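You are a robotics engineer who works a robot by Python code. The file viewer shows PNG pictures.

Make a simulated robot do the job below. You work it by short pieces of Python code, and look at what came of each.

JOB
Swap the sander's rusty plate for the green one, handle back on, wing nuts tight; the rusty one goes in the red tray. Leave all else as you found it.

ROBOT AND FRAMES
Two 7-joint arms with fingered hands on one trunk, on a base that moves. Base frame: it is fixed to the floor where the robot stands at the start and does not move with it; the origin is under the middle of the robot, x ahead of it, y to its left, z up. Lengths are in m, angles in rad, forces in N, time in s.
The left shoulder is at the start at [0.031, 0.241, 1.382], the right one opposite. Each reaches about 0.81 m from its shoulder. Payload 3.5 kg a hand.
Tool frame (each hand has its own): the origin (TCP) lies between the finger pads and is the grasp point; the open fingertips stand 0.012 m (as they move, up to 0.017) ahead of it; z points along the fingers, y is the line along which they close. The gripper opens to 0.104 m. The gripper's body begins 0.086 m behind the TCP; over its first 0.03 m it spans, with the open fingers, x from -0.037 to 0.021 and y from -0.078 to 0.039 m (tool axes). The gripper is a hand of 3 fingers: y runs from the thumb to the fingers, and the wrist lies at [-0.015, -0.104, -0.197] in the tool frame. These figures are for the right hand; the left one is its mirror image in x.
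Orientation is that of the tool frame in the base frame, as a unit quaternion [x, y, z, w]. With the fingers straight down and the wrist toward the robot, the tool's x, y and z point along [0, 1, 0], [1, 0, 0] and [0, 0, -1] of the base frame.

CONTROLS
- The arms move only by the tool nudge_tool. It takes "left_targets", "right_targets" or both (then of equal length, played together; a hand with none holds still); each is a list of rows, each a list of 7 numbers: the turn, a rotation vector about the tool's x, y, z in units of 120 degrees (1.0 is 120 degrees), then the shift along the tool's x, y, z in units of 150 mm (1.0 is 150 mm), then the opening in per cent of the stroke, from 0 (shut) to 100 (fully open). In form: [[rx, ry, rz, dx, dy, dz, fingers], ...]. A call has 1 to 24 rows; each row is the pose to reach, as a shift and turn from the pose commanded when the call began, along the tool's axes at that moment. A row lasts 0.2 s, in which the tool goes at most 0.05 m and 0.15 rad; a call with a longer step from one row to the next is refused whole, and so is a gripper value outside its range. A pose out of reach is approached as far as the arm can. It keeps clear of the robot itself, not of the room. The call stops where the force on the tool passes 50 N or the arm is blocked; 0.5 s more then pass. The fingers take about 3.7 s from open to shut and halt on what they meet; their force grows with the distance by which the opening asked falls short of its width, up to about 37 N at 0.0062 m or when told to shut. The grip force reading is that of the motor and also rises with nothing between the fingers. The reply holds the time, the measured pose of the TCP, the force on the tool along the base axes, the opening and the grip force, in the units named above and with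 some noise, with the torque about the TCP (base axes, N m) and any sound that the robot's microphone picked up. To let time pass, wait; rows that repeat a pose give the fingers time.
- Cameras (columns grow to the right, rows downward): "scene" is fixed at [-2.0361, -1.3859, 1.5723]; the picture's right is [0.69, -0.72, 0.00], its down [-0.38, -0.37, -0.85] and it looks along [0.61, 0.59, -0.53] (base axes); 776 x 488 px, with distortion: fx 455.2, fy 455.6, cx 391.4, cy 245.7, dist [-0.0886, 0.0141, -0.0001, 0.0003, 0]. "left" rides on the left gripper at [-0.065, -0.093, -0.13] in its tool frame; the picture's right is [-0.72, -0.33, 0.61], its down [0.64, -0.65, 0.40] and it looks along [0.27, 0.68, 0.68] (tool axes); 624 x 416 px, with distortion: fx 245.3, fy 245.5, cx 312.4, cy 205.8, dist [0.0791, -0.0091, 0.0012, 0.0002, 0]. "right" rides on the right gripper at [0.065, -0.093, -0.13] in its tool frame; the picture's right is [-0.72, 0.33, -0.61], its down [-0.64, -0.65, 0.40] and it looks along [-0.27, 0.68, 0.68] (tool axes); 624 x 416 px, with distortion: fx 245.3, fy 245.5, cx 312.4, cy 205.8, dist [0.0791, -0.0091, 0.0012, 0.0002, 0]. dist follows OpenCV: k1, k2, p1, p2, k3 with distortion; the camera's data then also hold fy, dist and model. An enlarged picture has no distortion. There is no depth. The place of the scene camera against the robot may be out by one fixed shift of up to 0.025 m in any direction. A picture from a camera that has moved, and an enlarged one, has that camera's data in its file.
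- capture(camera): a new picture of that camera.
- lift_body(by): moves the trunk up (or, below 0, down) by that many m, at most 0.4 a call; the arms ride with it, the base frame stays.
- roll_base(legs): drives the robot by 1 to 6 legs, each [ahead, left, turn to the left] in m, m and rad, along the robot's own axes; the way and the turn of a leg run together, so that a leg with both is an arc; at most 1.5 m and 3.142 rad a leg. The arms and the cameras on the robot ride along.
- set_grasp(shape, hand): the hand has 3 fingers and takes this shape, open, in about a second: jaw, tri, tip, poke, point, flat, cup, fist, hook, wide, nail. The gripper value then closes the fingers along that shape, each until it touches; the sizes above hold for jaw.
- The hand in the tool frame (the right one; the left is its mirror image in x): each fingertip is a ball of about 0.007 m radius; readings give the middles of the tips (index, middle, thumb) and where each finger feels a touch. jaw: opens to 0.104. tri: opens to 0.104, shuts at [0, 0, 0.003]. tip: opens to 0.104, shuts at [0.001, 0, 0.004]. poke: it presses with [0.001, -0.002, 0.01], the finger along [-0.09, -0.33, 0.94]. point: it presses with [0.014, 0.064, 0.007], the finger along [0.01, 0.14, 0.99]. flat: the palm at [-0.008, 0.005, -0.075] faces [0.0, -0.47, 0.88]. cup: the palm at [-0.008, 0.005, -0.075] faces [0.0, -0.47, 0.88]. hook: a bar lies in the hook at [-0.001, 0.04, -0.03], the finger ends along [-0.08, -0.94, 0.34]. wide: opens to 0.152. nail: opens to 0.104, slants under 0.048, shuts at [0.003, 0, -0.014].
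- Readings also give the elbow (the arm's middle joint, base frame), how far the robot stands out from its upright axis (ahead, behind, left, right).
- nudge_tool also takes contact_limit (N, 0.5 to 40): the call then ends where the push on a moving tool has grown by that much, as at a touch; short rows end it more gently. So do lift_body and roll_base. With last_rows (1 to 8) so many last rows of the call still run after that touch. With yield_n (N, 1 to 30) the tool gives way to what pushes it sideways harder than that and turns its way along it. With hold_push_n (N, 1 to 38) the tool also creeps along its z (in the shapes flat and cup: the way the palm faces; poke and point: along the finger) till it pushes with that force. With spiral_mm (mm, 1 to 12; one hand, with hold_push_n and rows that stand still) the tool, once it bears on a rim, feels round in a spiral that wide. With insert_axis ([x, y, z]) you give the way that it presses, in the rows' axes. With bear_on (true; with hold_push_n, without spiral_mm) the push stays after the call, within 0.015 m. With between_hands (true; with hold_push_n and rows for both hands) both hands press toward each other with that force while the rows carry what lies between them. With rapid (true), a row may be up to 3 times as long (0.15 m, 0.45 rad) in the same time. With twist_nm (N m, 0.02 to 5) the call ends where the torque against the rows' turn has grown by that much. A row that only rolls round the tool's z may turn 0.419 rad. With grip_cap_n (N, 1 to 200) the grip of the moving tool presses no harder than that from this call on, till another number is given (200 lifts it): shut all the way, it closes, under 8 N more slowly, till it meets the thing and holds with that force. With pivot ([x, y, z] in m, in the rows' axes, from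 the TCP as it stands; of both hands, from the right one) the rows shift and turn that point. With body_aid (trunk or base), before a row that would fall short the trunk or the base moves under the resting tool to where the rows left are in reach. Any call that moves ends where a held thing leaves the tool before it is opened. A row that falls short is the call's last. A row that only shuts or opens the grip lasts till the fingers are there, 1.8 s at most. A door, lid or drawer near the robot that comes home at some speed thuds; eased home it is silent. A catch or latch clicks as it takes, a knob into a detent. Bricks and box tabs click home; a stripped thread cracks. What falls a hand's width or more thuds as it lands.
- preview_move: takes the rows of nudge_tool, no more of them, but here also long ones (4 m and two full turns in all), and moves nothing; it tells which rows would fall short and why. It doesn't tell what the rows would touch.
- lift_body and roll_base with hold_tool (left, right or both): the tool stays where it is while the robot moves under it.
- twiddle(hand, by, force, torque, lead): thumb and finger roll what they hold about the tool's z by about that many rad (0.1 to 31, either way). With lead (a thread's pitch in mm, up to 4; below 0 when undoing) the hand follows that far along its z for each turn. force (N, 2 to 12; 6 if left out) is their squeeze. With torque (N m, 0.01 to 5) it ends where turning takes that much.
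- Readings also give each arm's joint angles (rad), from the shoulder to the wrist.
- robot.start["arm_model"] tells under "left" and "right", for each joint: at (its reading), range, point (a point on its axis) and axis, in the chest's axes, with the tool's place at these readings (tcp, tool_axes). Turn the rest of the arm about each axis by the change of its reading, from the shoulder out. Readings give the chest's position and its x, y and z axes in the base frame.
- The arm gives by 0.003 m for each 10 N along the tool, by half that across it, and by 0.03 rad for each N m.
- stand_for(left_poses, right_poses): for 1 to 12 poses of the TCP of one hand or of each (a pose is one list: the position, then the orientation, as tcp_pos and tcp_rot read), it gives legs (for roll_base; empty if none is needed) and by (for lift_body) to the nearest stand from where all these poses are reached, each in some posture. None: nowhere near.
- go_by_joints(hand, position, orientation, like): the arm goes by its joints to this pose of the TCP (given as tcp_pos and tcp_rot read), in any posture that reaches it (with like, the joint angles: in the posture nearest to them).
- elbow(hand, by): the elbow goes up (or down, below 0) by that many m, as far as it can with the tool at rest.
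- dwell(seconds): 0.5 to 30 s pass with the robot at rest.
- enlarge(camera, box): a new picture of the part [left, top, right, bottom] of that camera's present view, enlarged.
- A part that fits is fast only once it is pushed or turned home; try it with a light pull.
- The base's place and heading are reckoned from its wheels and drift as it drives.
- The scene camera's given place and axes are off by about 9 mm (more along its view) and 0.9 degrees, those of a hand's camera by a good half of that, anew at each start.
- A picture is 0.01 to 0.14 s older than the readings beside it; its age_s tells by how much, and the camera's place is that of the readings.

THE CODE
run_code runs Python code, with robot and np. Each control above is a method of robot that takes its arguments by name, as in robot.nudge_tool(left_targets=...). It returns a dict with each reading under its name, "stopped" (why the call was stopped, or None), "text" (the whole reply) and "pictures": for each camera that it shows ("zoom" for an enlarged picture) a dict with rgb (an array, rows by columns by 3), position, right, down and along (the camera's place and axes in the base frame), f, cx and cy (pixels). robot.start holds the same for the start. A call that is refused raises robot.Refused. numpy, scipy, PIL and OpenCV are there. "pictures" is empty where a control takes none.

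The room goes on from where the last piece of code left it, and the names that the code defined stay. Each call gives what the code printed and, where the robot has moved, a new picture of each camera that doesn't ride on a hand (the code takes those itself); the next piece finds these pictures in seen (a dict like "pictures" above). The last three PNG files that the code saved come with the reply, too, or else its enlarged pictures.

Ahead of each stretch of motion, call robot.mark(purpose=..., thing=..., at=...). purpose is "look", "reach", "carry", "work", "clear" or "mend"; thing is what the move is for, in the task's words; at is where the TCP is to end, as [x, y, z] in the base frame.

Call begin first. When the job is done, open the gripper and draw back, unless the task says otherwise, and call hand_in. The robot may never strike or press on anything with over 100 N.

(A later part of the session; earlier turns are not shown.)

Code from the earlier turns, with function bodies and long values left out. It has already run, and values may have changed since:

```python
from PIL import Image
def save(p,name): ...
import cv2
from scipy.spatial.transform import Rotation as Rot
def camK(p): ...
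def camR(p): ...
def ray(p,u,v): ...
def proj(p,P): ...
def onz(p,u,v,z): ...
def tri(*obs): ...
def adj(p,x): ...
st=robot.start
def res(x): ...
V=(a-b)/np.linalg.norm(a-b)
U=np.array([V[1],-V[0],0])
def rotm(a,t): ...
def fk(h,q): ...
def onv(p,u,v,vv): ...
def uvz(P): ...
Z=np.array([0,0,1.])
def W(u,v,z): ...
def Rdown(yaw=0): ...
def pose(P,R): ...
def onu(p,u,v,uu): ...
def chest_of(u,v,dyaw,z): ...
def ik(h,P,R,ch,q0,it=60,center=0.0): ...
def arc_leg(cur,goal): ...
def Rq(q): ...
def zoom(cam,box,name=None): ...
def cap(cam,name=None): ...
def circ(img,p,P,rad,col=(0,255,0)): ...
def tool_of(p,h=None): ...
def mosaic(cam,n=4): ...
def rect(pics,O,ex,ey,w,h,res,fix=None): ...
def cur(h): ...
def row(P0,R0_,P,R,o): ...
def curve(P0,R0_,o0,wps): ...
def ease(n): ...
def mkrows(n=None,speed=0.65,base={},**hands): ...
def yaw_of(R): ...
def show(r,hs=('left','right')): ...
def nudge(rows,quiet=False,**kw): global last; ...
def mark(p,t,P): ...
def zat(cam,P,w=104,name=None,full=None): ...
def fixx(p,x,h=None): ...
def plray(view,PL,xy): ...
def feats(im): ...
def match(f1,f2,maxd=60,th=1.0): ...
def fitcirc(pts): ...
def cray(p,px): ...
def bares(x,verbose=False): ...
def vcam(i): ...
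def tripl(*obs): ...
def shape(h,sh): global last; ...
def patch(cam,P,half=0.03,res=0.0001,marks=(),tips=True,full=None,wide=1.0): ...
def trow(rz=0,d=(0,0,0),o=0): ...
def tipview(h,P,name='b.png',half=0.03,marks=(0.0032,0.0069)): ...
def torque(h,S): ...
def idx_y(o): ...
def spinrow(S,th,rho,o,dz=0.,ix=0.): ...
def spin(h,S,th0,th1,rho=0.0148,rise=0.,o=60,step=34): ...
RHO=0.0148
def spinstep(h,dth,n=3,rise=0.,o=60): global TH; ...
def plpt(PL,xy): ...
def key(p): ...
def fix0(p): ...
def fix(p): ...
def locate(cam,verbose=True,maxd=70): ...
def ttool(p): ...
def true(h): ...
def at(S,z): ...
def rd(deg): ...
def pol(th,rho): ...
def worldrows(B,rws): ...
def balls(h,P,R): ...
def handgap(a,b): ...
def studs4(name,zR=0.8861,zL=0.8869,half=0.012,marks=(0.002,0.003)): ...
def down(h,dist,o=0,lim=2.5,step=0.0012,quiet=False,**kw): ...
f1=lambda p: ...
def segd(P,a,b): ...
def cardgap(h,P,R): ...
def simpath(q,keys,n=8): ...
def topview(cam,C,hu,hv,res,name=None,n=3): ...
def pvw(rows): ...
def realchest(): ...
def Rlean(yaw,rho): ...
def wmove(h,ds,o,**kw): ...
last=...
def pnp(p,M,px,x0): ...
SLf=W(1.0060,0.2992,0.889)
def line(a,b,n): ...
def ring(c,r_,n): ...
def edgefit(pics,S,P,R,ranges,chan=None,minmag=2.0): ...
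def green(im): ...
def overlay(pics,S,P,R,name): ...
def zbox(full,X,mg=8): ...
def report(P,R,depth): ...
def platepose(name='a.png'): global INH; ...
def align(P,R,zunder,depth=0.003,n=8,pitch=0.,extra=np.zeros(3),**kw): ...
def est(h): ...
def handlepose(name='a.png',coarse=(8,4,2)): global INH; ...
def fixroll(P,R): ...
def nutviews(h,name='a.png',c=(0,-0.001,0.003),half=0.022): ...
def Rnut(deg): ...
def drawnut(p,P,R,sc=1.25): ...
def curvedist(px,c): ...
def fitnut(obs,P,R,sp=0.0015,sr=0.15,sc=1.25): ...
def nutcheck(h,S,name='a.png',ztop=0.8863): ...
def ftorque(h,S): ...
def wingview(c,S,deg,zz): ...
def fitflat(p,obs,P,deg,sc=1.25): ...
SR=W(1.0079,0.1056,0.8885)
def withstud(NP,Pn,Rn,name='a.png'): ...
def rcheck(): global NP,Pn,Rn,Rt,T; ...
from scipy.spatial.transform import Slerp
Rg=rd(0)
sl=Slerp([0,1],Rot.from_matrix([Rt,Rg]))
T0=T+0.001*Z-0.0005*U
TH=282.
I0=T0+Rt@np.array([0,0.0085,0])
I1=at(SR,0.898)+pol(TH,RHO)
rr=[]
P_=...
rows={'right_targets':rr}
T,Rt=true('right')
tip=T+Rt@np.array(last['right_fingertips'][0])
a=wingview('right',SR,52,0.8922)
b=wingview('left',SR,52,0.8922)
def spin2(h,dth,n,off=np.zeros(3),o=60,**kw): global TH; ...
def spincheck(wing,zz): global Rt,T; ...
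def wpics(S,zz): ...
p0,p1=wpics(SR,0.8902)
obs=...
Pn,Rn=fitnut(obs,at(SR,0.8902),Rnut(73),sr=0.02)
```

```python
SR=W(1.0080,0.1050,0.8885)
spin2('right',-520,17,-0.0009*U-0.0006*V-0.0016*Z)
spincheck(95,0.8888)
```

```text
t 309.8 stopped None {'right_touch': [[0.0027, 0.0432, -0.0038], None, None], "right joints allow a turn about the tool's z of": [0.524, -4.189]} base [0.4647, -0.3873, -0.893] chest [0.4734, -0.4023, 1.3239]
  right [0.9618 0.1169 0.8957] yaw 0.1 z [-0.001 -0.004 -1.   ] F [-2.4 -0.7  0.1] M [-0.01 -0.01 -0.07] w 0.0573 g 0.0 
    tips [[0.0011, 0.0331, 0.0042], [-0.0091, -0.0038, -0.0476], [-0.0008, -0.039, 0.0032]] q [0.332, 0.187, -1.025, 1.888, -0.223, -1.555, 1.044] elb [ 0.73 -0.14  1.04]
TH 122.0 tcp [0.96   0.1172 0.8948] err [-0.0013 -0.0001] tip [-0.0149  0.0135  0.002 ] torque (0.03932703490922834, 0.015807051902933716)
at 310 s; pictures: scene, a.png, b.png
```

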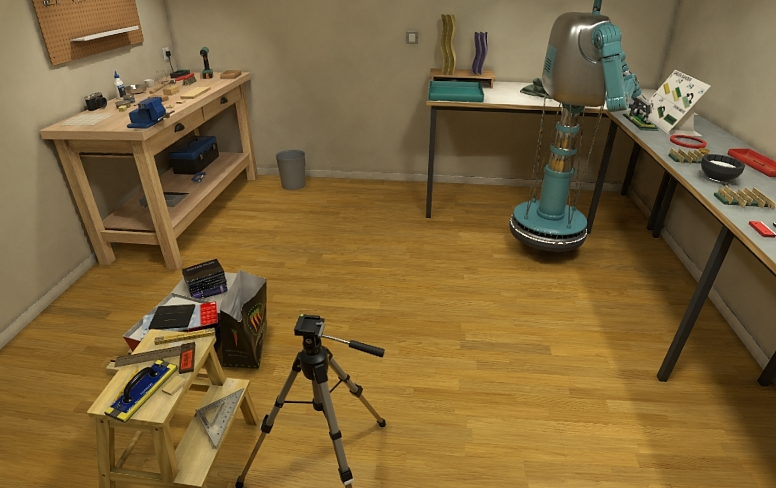

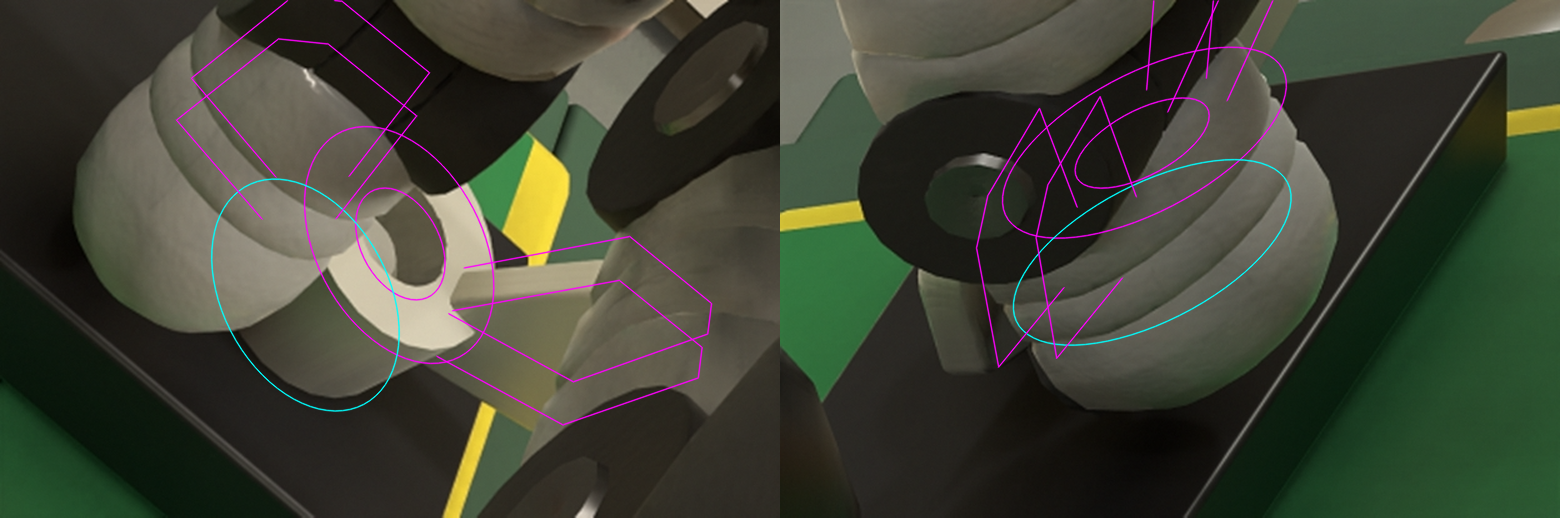

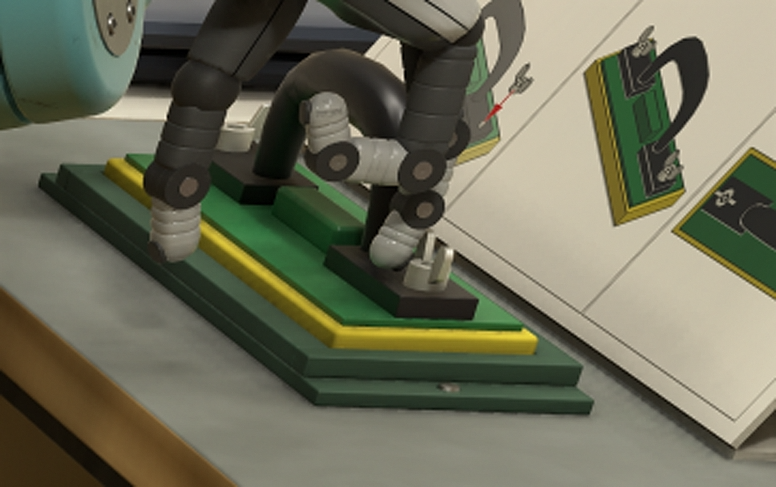

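```python
off=0.001*U+0.0003*Z
for i in range(6):
    spin2('right',-40,2,off,quiet=True);off=np.zeros(3)
    F=uvz(last['right_force']);print(TH%360,F.round(1),last['right_fingertips'][0],last.get('right_touch'),ftorque('right',SR),[l for l in last['text'].split('\n') if 'sound' in l.lower() or 'heard' in l.lower()])
    t=last['right_fingertips'][0]
    if np.hypot(*F[:2])>5.5 or np.hypot(t[0],t[1]-0.0388)>0.011: break
spincheck(30,0.8885)
```

```text
82.0 [-2.8  1.1 -0.9] [0.0, 0.0382, 0.0044] [[-0.004, 0.0449, 0.0027], None, None] (0.045499267572064094, 0.015327639630563666) []
42.0 [-2.3  2.2 -0.3] [0.0002, 0.0389, 0.0035] [[-0.0056, 0.0402, 0.0019], None, None] (0.04111909635007677, 0.013596133015962965) []
2.0 [0.1 2.8 0. ] [0.0002, 0.0389, 0.0035] [[-0.0054, 0.0362, 0.0047], None, None] (0.03667223374902401, 0.013406981419399904) []
322.0 [1.8 1.9 0.2] [-0.0007, 0.04, 0.0044] [[-0.0024, 0.0355, 0.0043], None, None] (0.034382405199167396, 0.013142234497817396) []
282.0 [4.2 2.7 0. ] [0.0001, 0.0407, 0.0036] [[0.0, 0.0361, 0.0041], None, None] (0.057484145512663974, 0.012687171512247243) []
242.0 [7.2 1.6 1.1] [-0.0006, 0.0418, 0.0023] [[0.0005, 0.0373, 0.0039], None, None] (0.07838554426351588, 0.012243629159522512) []
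TH 242.0 tcp [0.9667 0.0912 0.8972] err [ 0.0044 -0.0006] tip [ 0.0005 -0.0143  0.0066] torque (0.07838554426351588, 0.012243629159522512)
at 316 s; pictures: scene, a.png, b.png
```

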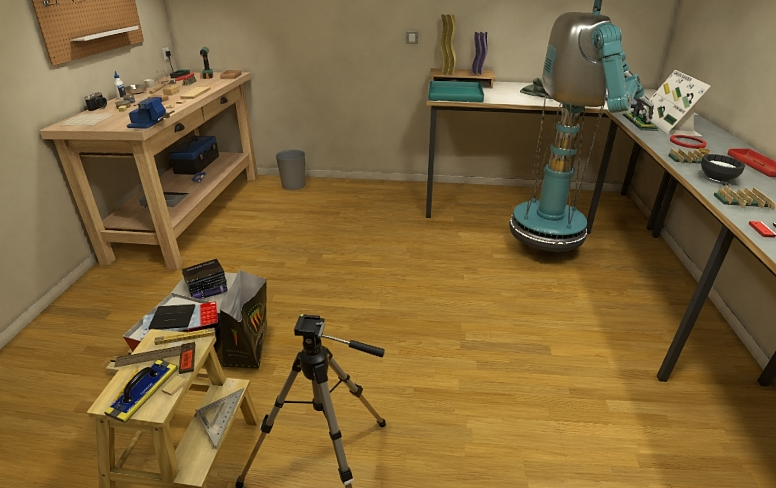

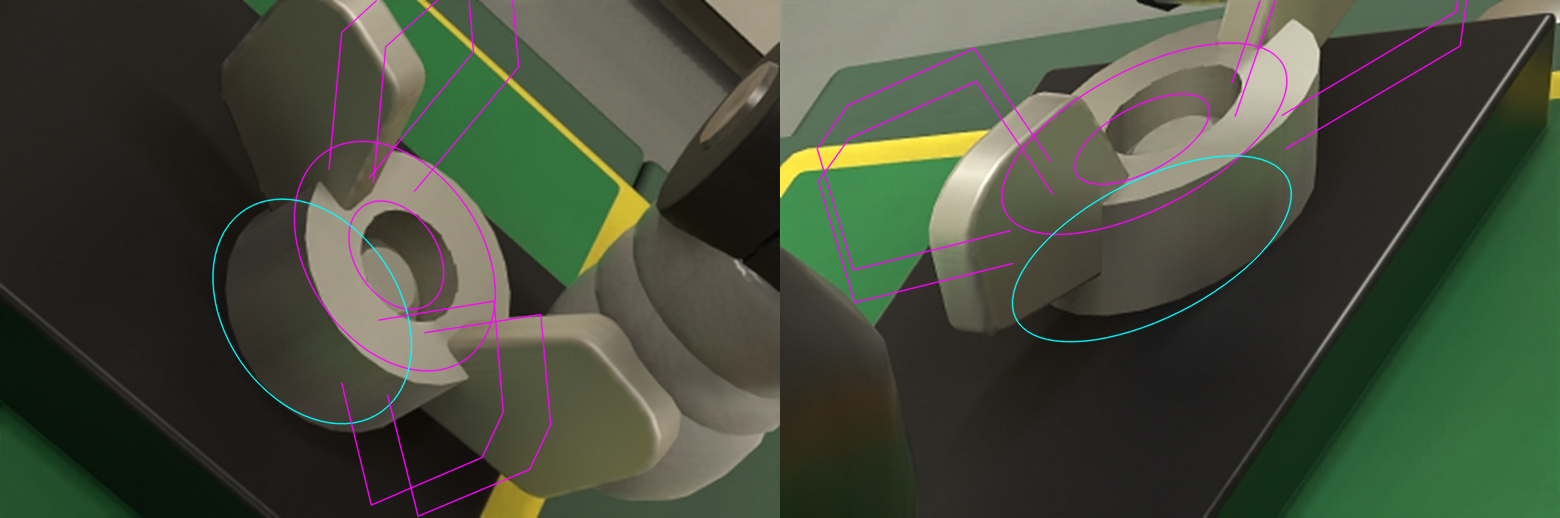

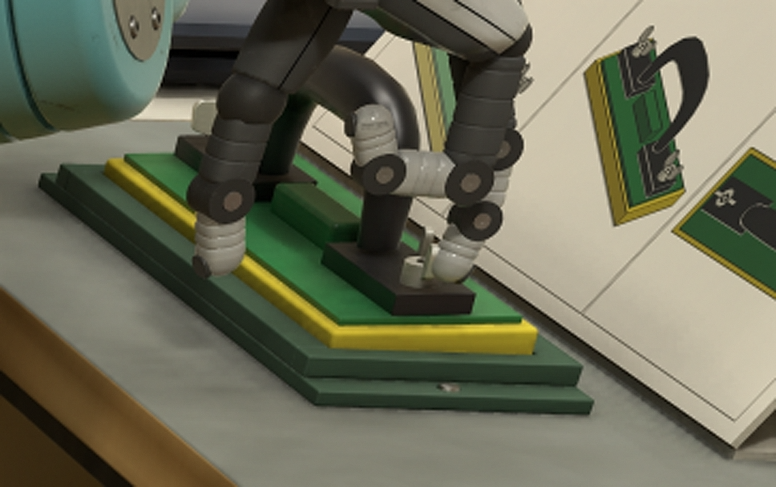

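```python
im,_=patch('left',at(SLf,0.872),half=0.06,res=0.00016,marks=(0.02,0.03,0.04))
Image.fromarray(im).save('a.png');zoom('scene',[622,100,670,132],'b.png');cap('left','c.png')
Tl,Rl=true('left');print(uvz(Tl),last['left_fingertips'])
import inspect;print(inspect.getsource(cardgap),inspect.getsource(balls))
```

```text
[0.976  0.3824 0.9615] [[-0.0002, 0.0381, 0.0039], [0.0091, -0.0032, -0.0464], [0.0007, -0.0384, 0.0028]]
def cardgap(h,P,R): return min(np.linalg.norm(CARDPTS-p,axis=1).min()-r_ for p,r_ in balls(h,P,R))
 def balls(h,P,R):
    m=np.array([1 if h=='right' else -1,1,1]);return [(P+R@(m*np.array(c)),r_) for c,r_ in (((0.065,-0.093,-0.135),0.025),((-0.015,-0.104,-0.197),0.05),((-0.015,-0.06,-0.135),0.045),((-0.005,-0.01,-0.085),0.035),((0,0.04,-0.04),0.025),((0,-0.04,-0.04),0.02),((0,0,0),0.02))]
at 316 s; pictures: a.png, b.png, c.png
```

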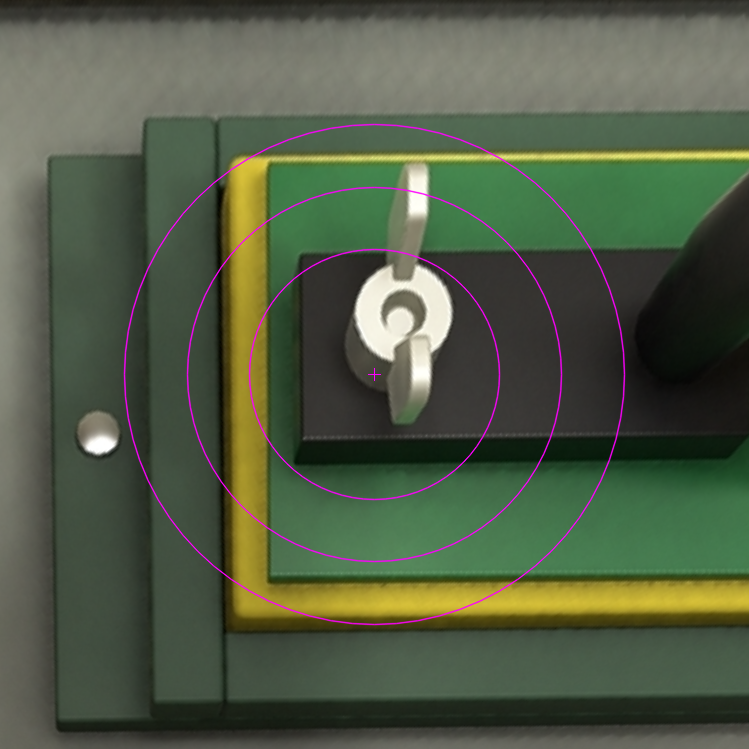

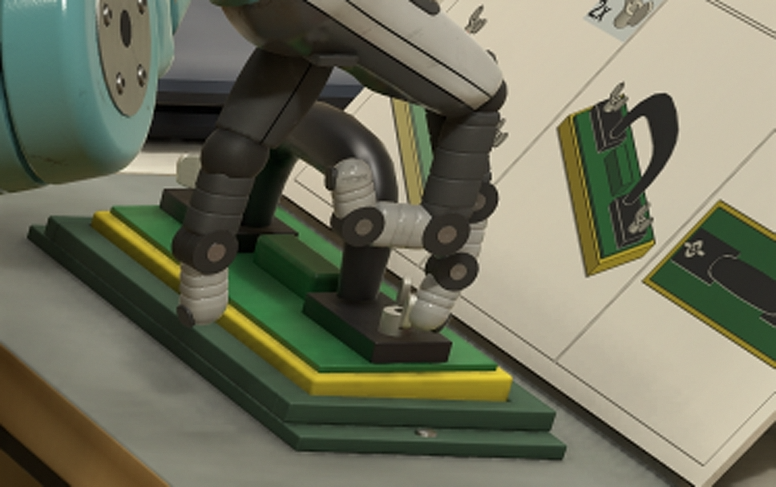

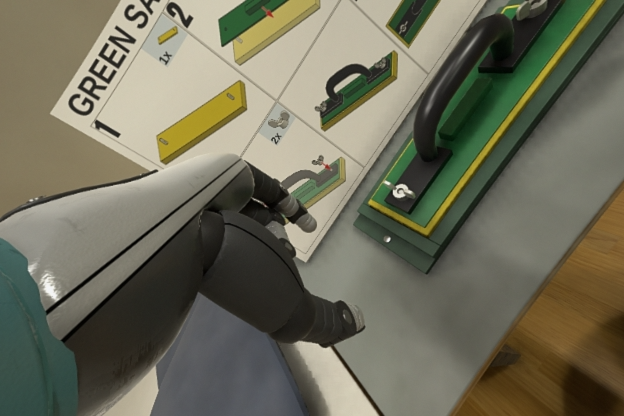

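```python
Rg=rd(-18.5);I=W(1.0305,0.3075,0.885);G=I-Rg@np.array([0,0.0388,0])
print(uvz(G),handgap((G,Rg),(est('right')[0]+0.025*V,rd(0))),cardgap('left',G,Rg))
mark('reach','sander',G)
rows=mkrows(n=10,base={'left':(Tl,Rl)},left=[(G+0.04*Z+0.008*V,Rg,60),(G+0.02*Z+0.001*V,Rg,60),(G+0.004*Z,Rg,60)])
print(pvw(rows));nudge(rows);print(uvz(last['right_force']))
locate('left');z=tipview('left',at(I,0.873),'a.png',half=0.025);zoom('scene',[622,100,670,132],'b.png');
```

```text
[0.9937 0.3198 0.885 ] 0.05625022177382898 0.05612959198718819
every row is in reach
t 318.8 stopped None {'right_touch': [[0.0019, 0.0338, 0.0044], None, None], "left joints allow a turn about the tool's z of": [3.665, -1.745]} base [0.4647, -0.3874, -0.893] chest [0.4738, -0.4037, 1.3247]
  left [0.9955 0.319  0.8892] yaw -18.5 z [ 0.002  0.004 -1.   ] F [0.1 0.5 0.2] M [-0.01 -0.02  0.  ] w 0.0613 g 0.2 
    tips [[-0.0002, 0.0381, 0.0039], [0.0091, -0.0032, -0.0464], [0.0007, -0.0384, 0.0028]] q [0.29, 0.728, -0.759, 1.988, 0.353, -1.051, 0.569] elb [0.7  0.56 1.1 ]
[ 9.1574 -0.25    2.3   ]
left n 193 cor [0.     0.0012 0.003 ] [-0.0026 -0.0008  0.0004] sd 0.001 true tcp [0.9934 0.3196 0.8888] yaw -18.38 z [-0.0009  0.0013 -1.    ] read [0.9955 0.319  0.8892]
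cam tcp [0.9962 0.3202 0.8885] tips [array([1.0323, 0.3079, 0.8846]), array([0.9601, 0.3331, 0.8858])]
at 319 s; pictures: scene, a.png, b.png
```

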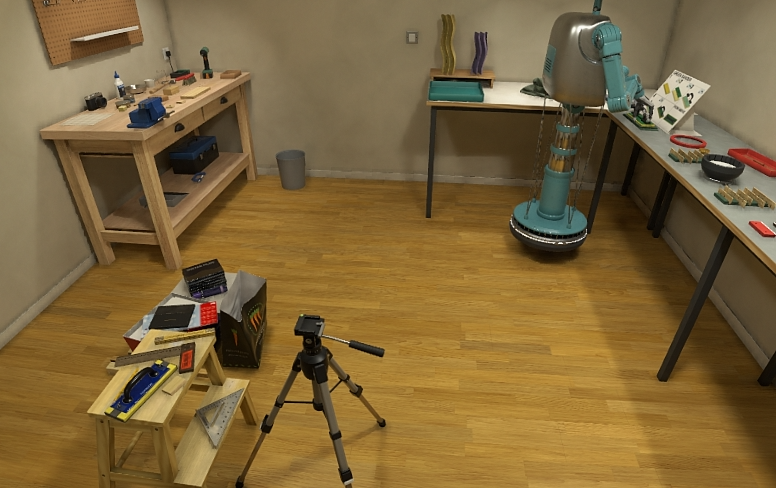

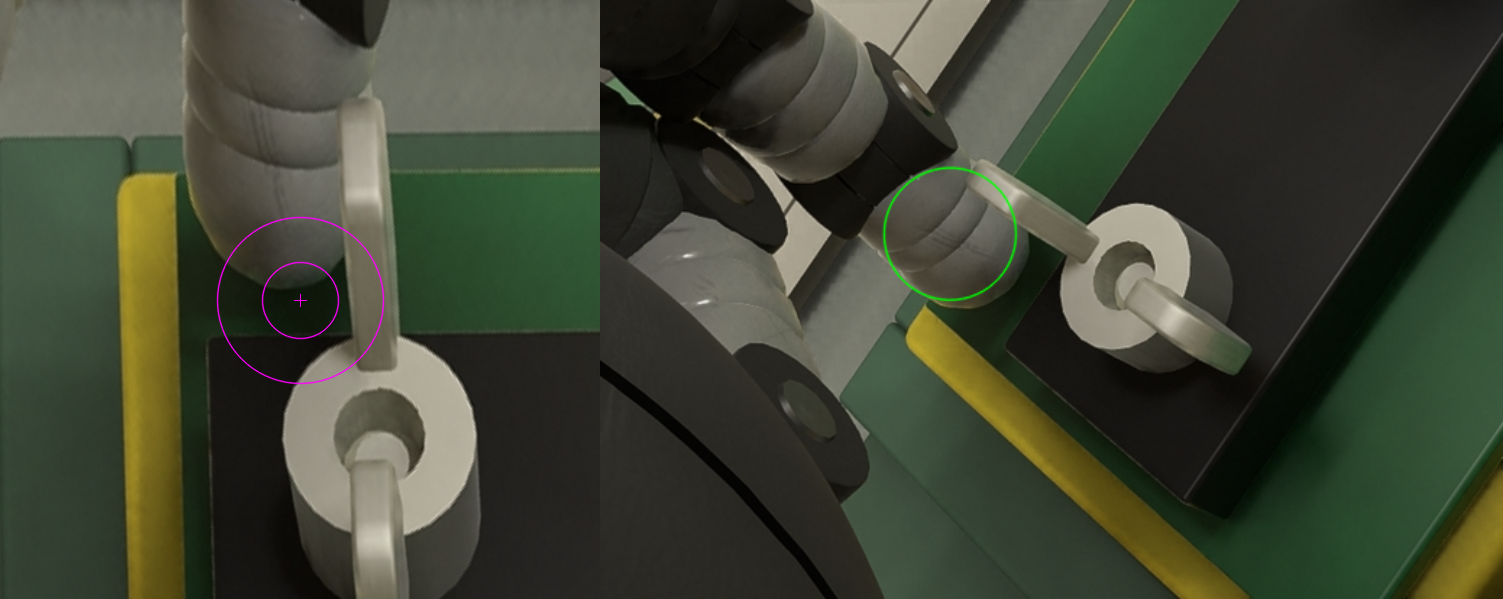

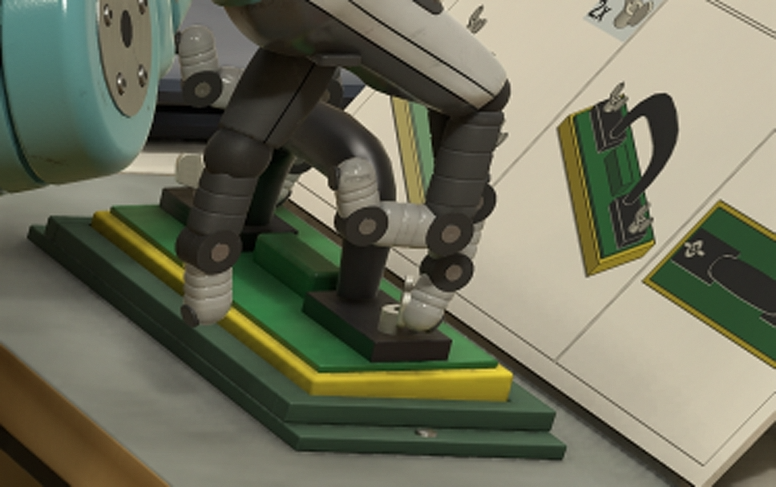

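```python
mark('work','sander',G-0.004*Z)
nudge({'left_targets':[trow(0,(0,0,0),60)]*5},hold_push_n=8,bear_on=True)
print(uvz(last['right_force']),last['right_fingertips'][0])
spincheck(55,0.8885);zoom('scene',[622,100,670,132],'c.png');
```

```text
t 320.2 stopped None {'left_mean force': [0.07, 0.78, 4.88], 'left_still pressing with': 8, 'left_touch': [[-0.0028, 0.0414, 0.0121], None, None], 'right_mean force': [6.69, -8.12, -0.24], 'right_touch': [[0.001, 0.0362, 0.0044], None, None], "left joints allow a turn about the tool's z of": [3.665, -1.92]} base [0.4647, -0.3874, -0.893] chest [0.4737, -0.4036, 1.3247]
  left [0.9958 0.3203 0.8852] yaw -18.6 z [ 0.011 -0.006 -1.   ] F [-1.3  1.4  6.8] M [-0.08 -0.25  0.04] w 0.0649 g 0.0 
    tips [[-0.0002, 0.0381, 0.0039], [0.0091, -0.0032, -0.0464], [0.0007, -0.0384, 0.0028]] q [0.278, 0.724, -0.759, 1.976, 0.337, -1.023, 0.571] elb [0.69 0.56 1.09]
[10.5492  0.5703 -0.3   ] [-0.0001, 0.04, 0.004]
TH 242.0 tcp [0.968  0.0906 0.8964] err [ 0.0057 -0.0012] tip [-0.     -0.0144  0.0041] torque (0.13533424949810618, 0.013267941857521172)
at 320 s; pictures: scene, a.png, b.png, c.png
```

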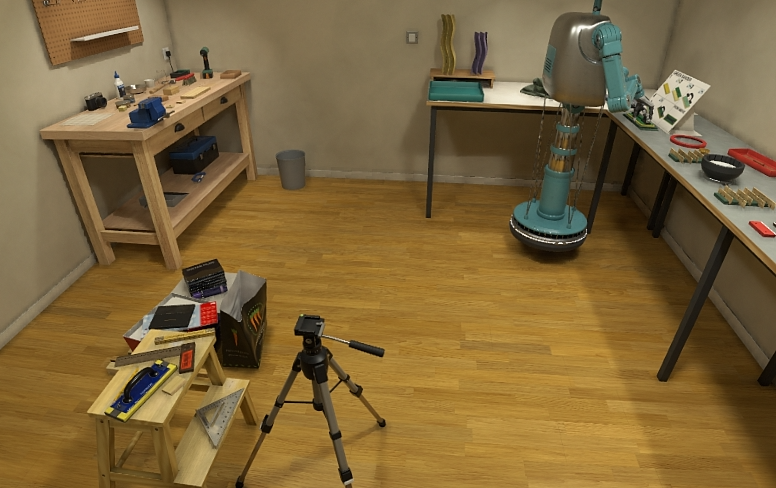

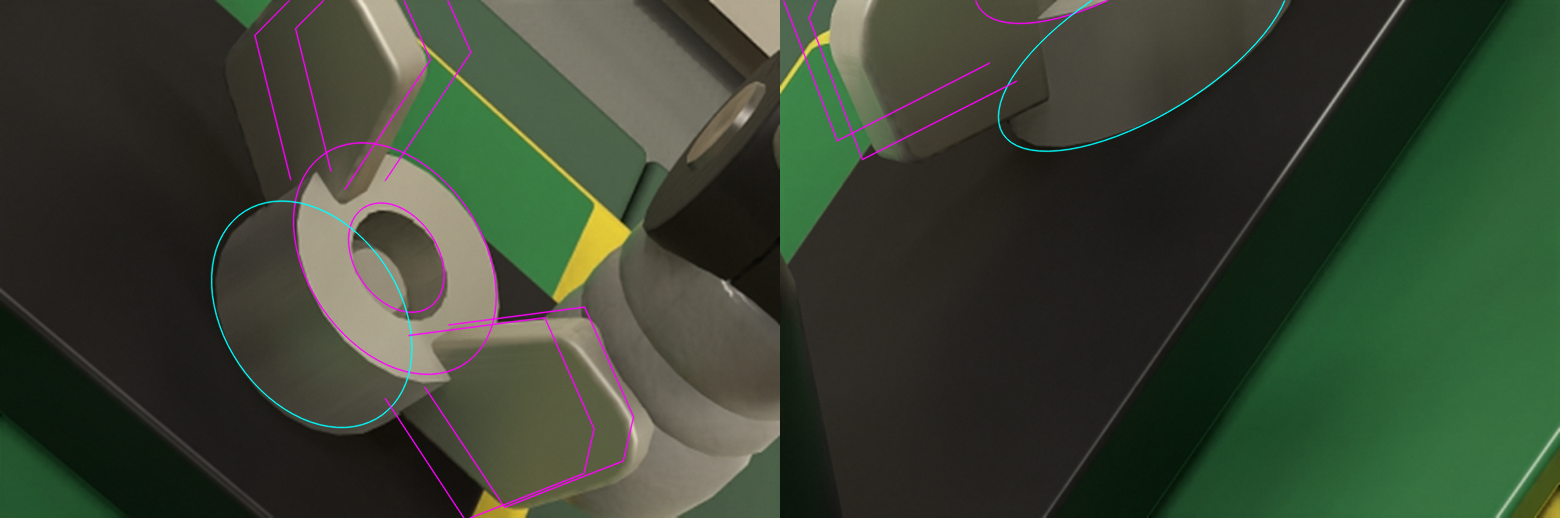

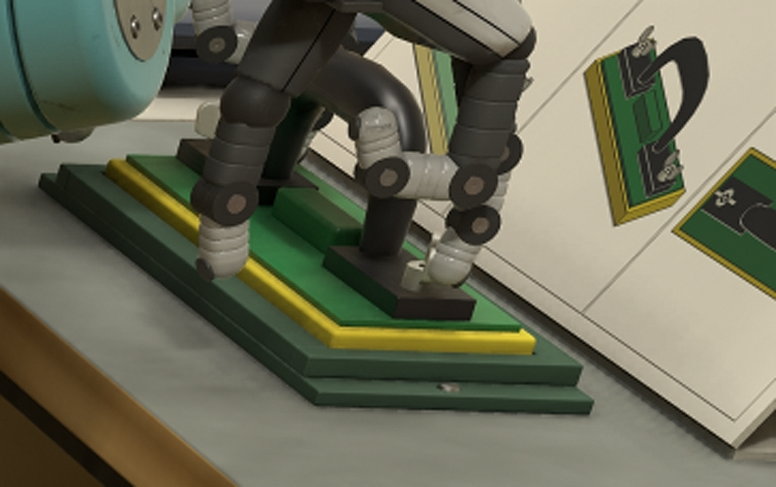

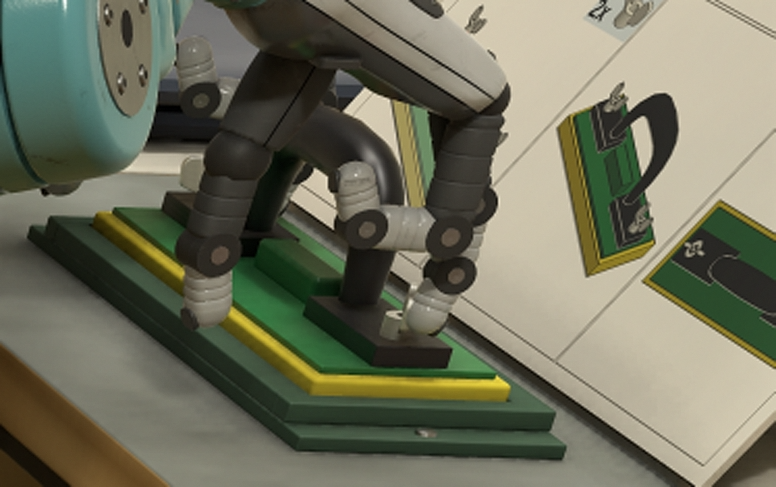

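```python
mark('work','right wing nut',SR+pol(215,RHO)-0.0388*U+0.007*Z)
for i in range(4):
    spin2('right',-12,2,quiet=True)
    F=uvz(last['right_force']);tq=ftorque('right',SR);print(TH%360,F.round(1),last['right_fingertips'][0],last.get('right_touch'),tq,uvz(last['left_force']).round(1),{k:v for k,v in last.items() if k not in st and 'allow' not in k and 'touch' not in k})
    if np.hypot(*F[:2])>13.5 or tq[0]>0.175: break
spincheck(50,0.8885)
```

```text
230.0 [14.1 -1.7 -0.8] [0.0005, 0.0412, 0.0026] [[0.0004, 0.0367, 0.0024], None, None] (0.20530481217534632, 0.015067721847907573) [-1.4 -0.3  6.5] {'left_still pressing with': 8}
TH 230.0 tcp [0.9665 0.0909 0.8961] err [ 0.0068 -0.0029] tip [-0.0003 -0.0137  0.0052] torque (0.20530481217534632, 0.015067721847907573)
at 321 s; pictures: scene, a.png, b.png
```

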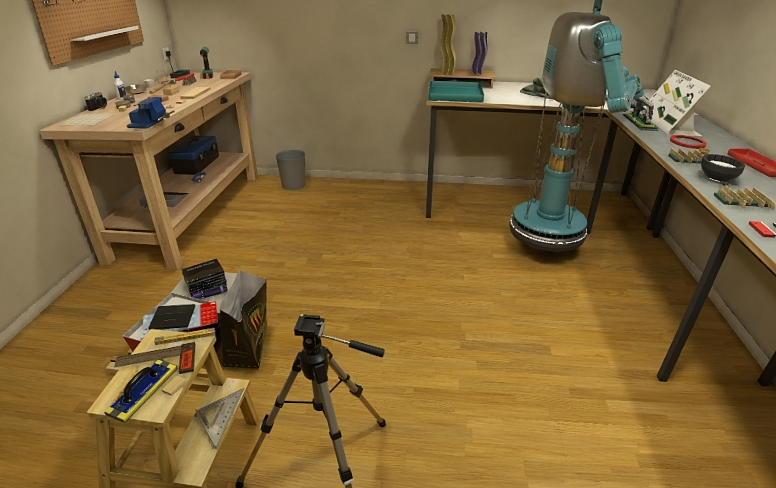

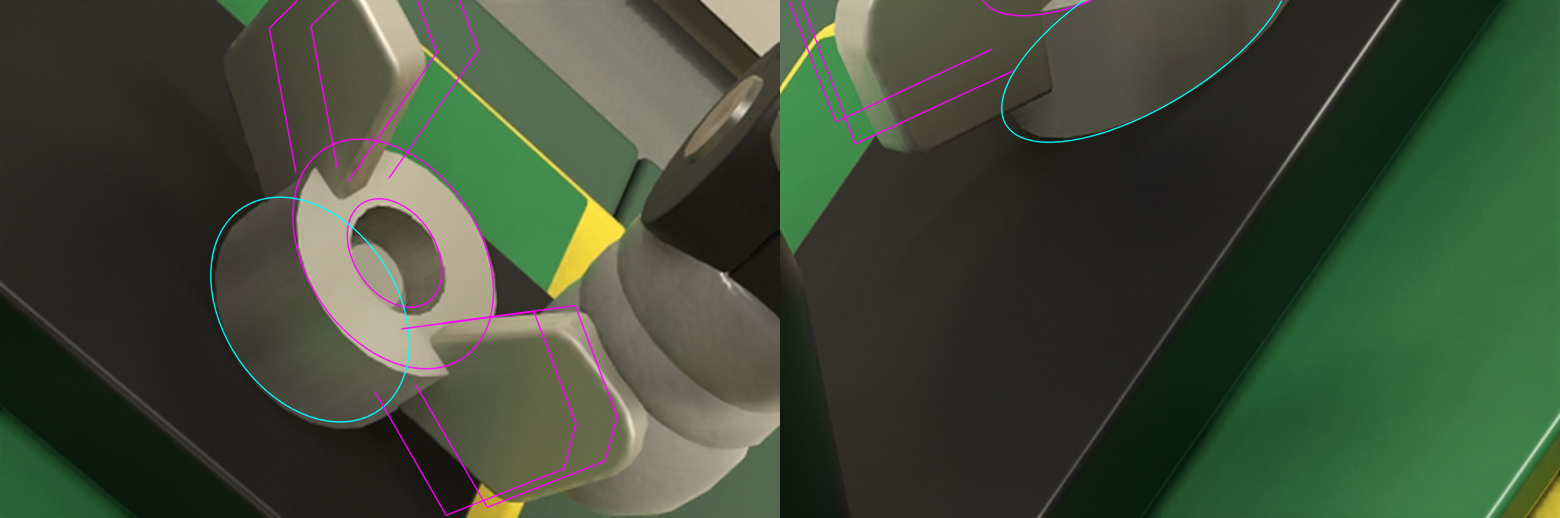

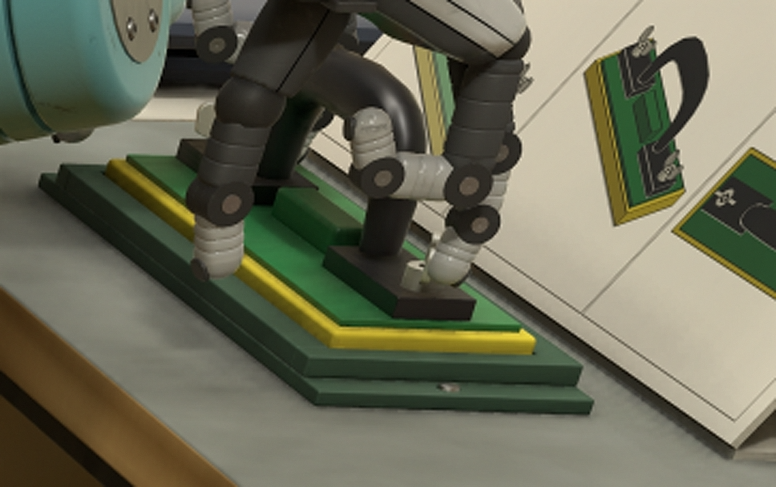

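```python
Pr,Rr=cur('right');Pl,Rl=cur('left')
GR=W(0.92,0.04,1.0);GL=W(0.93,0.37,1.0)
mark('clear','sander',GR)
bk=0.0135*U-0.004*V
r1=[row(Pr,Rr,Pr+k*bk,Rr,60) for k in(0.35,0.8,1.0)];l1=[trow(0,(0,0,0),60)]*2+[trow(0,(0,0,-0.001),60)]
cr=curve(Pr+bk,Rr,60,[(Pr+bk+0.02*Z-0.002*V,Rr,60),(Pr+bk+0.05*Z-0.012*V-0.006*U,Rr,72),(GR,rd(10),100)])[0]
cl=curve(Pl+0.001*Z,Rl,60,[(Pl+0.02*Z+0.001*V,Rl,60),(Pl+0.055*Z+0.008*V,Rl,72),(GL,rd(-15),100)])[0]
rows={'right_targets':r1+[row(Pr,Rr,*cr(t)) for t in ease(13)],'left_targets':l1+[row(Pl,Rl,*cl(t)) for t in ease(13)]}
for a,b in zip(rows['right_targets'],rows['left_targets']): print(uvz(Rr@np.array(a[3:6])*0.15),round(a[6]),uvz(Rl@np.array(b[3:6])*0.15),round(b[6]))
pv=pvw(rows);print(pv)
if pv.startswith('every'):
    nudge(rows);cap('left','a.png');cap('right','b.png');zoom('scene',[622,100,670,132],'c.png')
```

```text
[ 0.0047 -0.0014 -0.    ] 60 [0. 0. 0.] 60
[ 0.0108 -0.0032 -0.    ] 60 [0. 0. 0.] 60
[ 0.0135 -0.004  -0.    ] 60 [-0.     0.     0.001] 60
[ 0.0137 -0.0043  0.0043] 60 [0.     0.0001 0.0058] 60
[ 0.0137 -0.0052  0.0135] 60 [-0.      0.0007  0.016 ] 60
[ 0.0131 -0.007   0.0254] 61 [0.0003 0.0024 0.0299] 62
[ 0.0111 -0.0106  0.0374] 65 [0.0008 0.0057 0.044 ] 67
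[ 0.0081 -0.0152  0.0482] 71 [-0.0002  0.0082  0.056 ] 72
[ 0.0042 -0.0197  0.0577] 76 [-0.0035  0.0107  0.0665] 77
[-0.0011 -0.0243  0.0667] 80 [-0.0088  0.0146  0.0765] 81
[-0.0077 -0.029   0.0753] 84 [-0.0162  0.0198  0.0859] 85
[-0.0157 -0.0339  0.0833] 88 [-0.0255  0.026   0.0946] 89
[-0.0249 -0.0391  0.0906] 92 [-0.0366  0.033   0.1023] 93
[-0.0353 -0.0446  0.0972] 96 [-0.0496  0.0407  0.109 ] 96
[-0.0438 -0.0489  0.1015] 99 [-0.0605  0.0468  0.1132] 99
[-0.048  -0.0509  0.1033] 100 [-0.0659  0.0496  0.1149] 100
every row is in reach
t 325.3 stopped None {"left joints allow a turn about the tool's z of": [4.189, -0.873], "right joints allow a turn about the tool's z of": [0.349, -4.712]} base [0.4647, -0.3874, -0.893] chest [0.4729, -0.4037, 1.3249]
  right [0.9155 0.043  0.9996] yaw 10.7 z [-0.005  0.005 -1.   ] F [-0.4 -0.6  0.5] M [0.01 0.01 0.  ] w 0.0966 g 0.1 
    tips [[-0.0002, 0.0587, 0.002], [-0.0091, -0.0038, -0.0476], [-0.0003, -0.0597, 0.0009]] q [0.326, 0.44, -0.887, 2.445, 0.035, -1.801, 0.843] elb [ 0.73 -0.22  1.06]
  left [0.9295 0.369  0.9963] yaw -15.1 z [-0.009  0.004 -1.   ] F [-1.5  0.2 -0.1] M [ 0.04 -0.    0.  ] w 0.1 g 0.0 
    tips [[-0.0003, 0.0539, 0.0043], [0.0091, -0.0032, -0.0464], [-0.0001, -0.0603, 0.0022]] q [0.169, 1.065, -0.538, 2.449, 0.529, -1.241, 0.75] elb [0.66 0.63 1.17]
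at 326 s; pictures: scene, a.png, b.png, c.png
```

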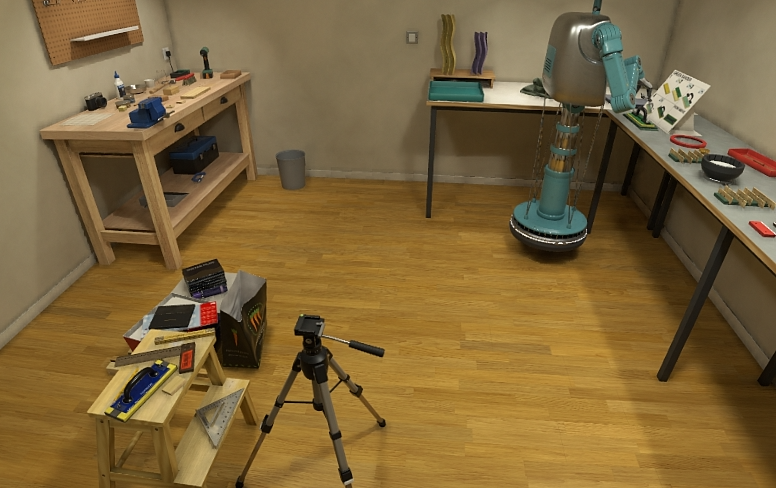

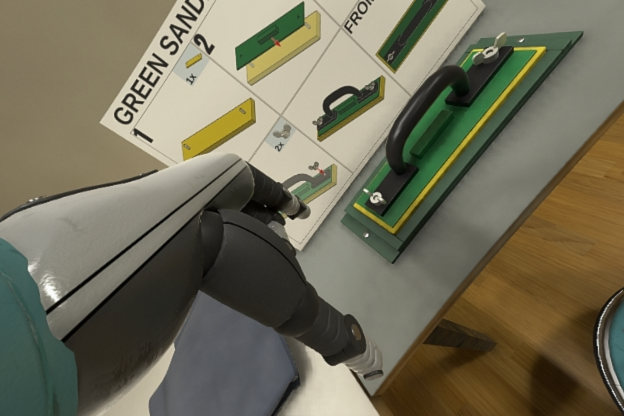

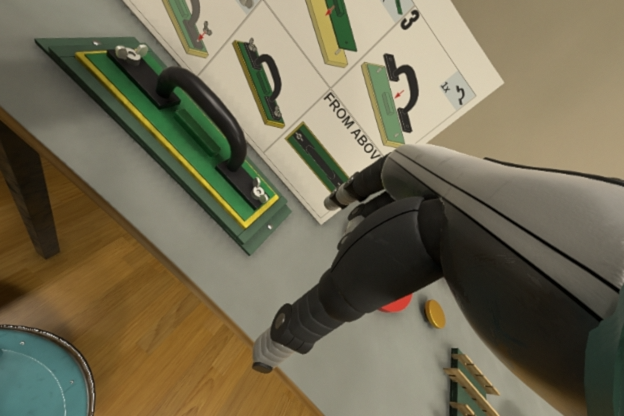

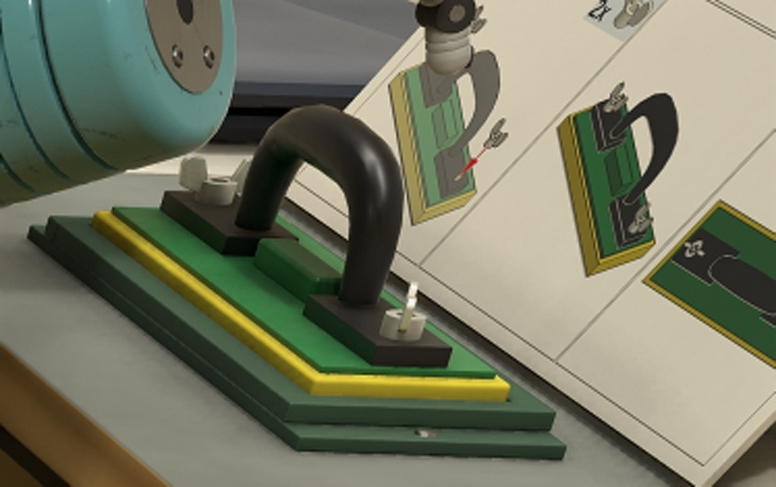

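```python
ps=wpics(W(1.006,0.2998,0.889),0.887)+wpics(SR,0.887)
Image.fromarray(np.vstack([np.hstack([p['rgb'] for p in ps[:2]]),np.hstack([p['rgb'] for p in ps[2:]])])).save('a.png')
s0=robot.start['pictures']['scene']['rgb'];s1=cap('scene')['rgb']
Image.fromarray(np.vstack([cv2.resize(s[0:250,410:776],None,fx=2.5,fy=2.5,interpolation=cv2.INTER_CUBIC) for s in(s0,s1)])).save('b.png')
zoom('scene',[705,138,776,183],'c.png');
```

```text
at 330 s; pictures: a.png, b.png, c.png
```

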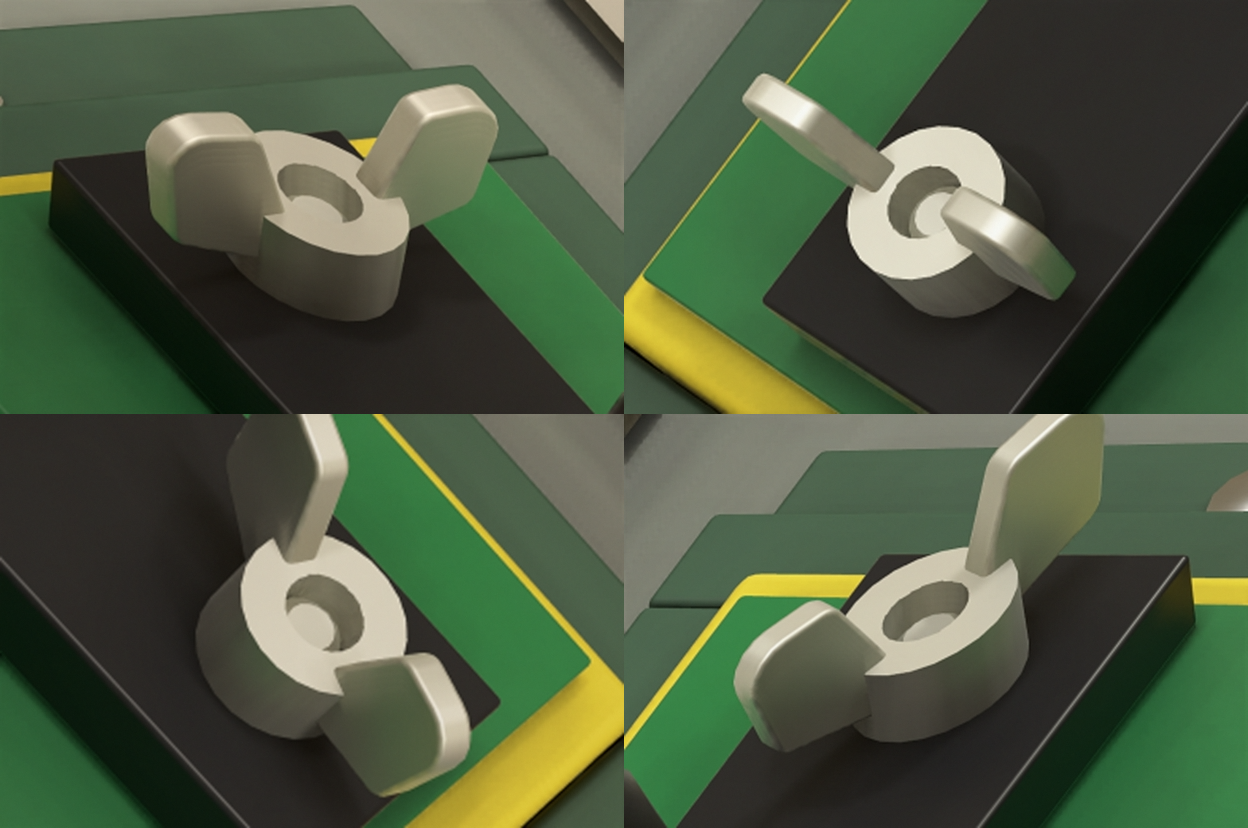

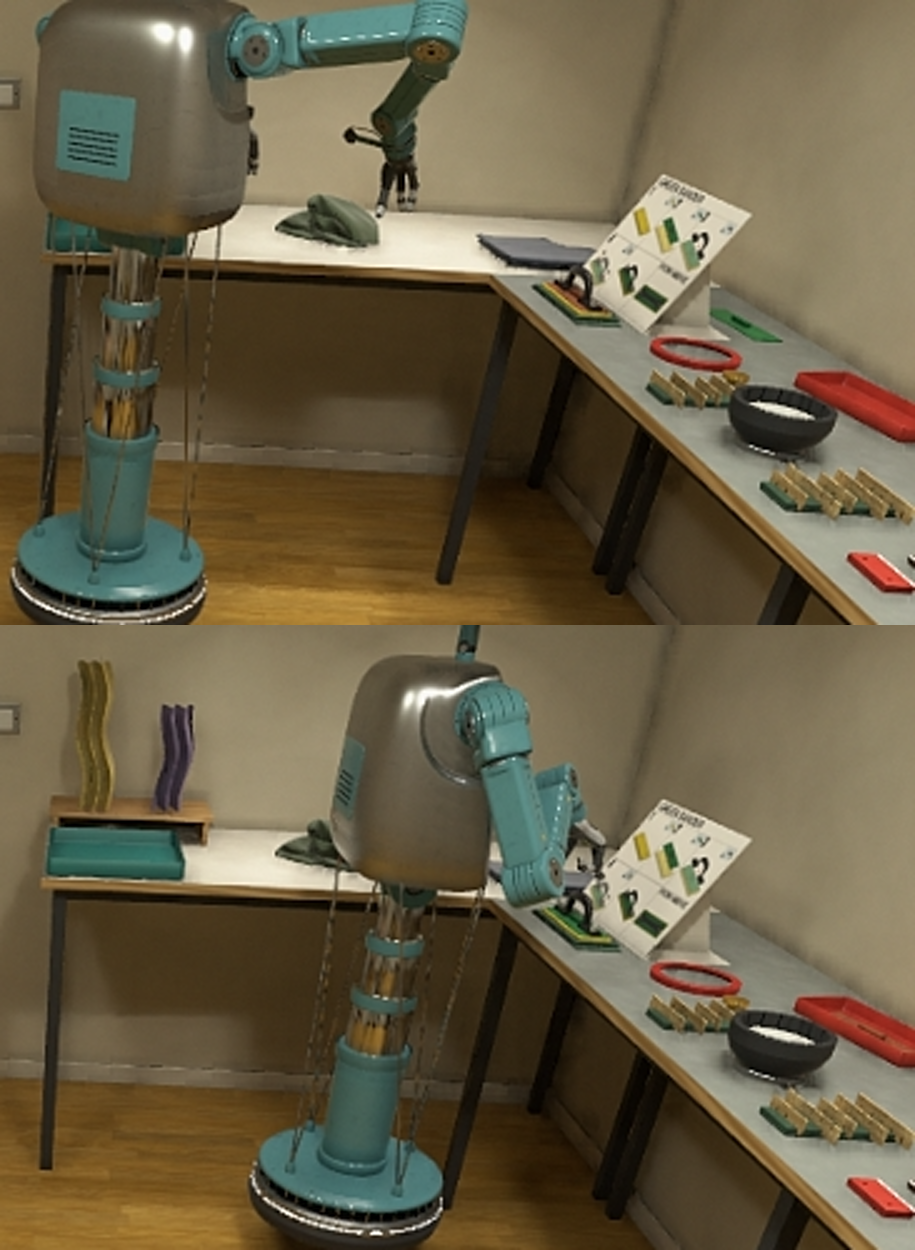

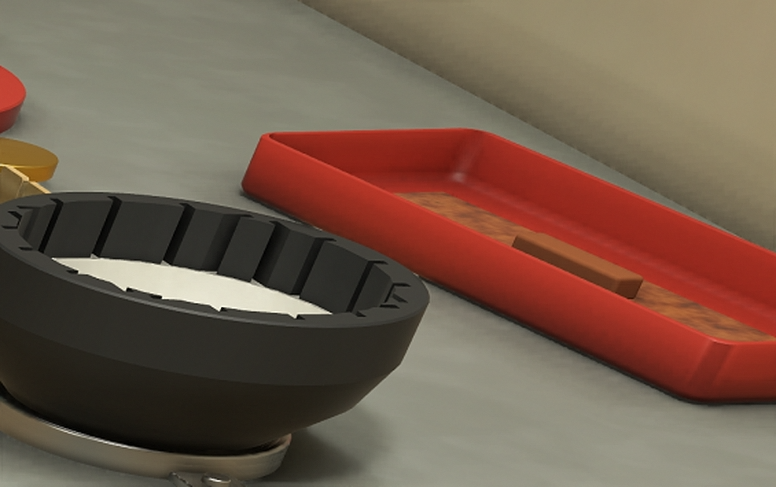

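Request:
hand_in()

```text
Handed in.
```

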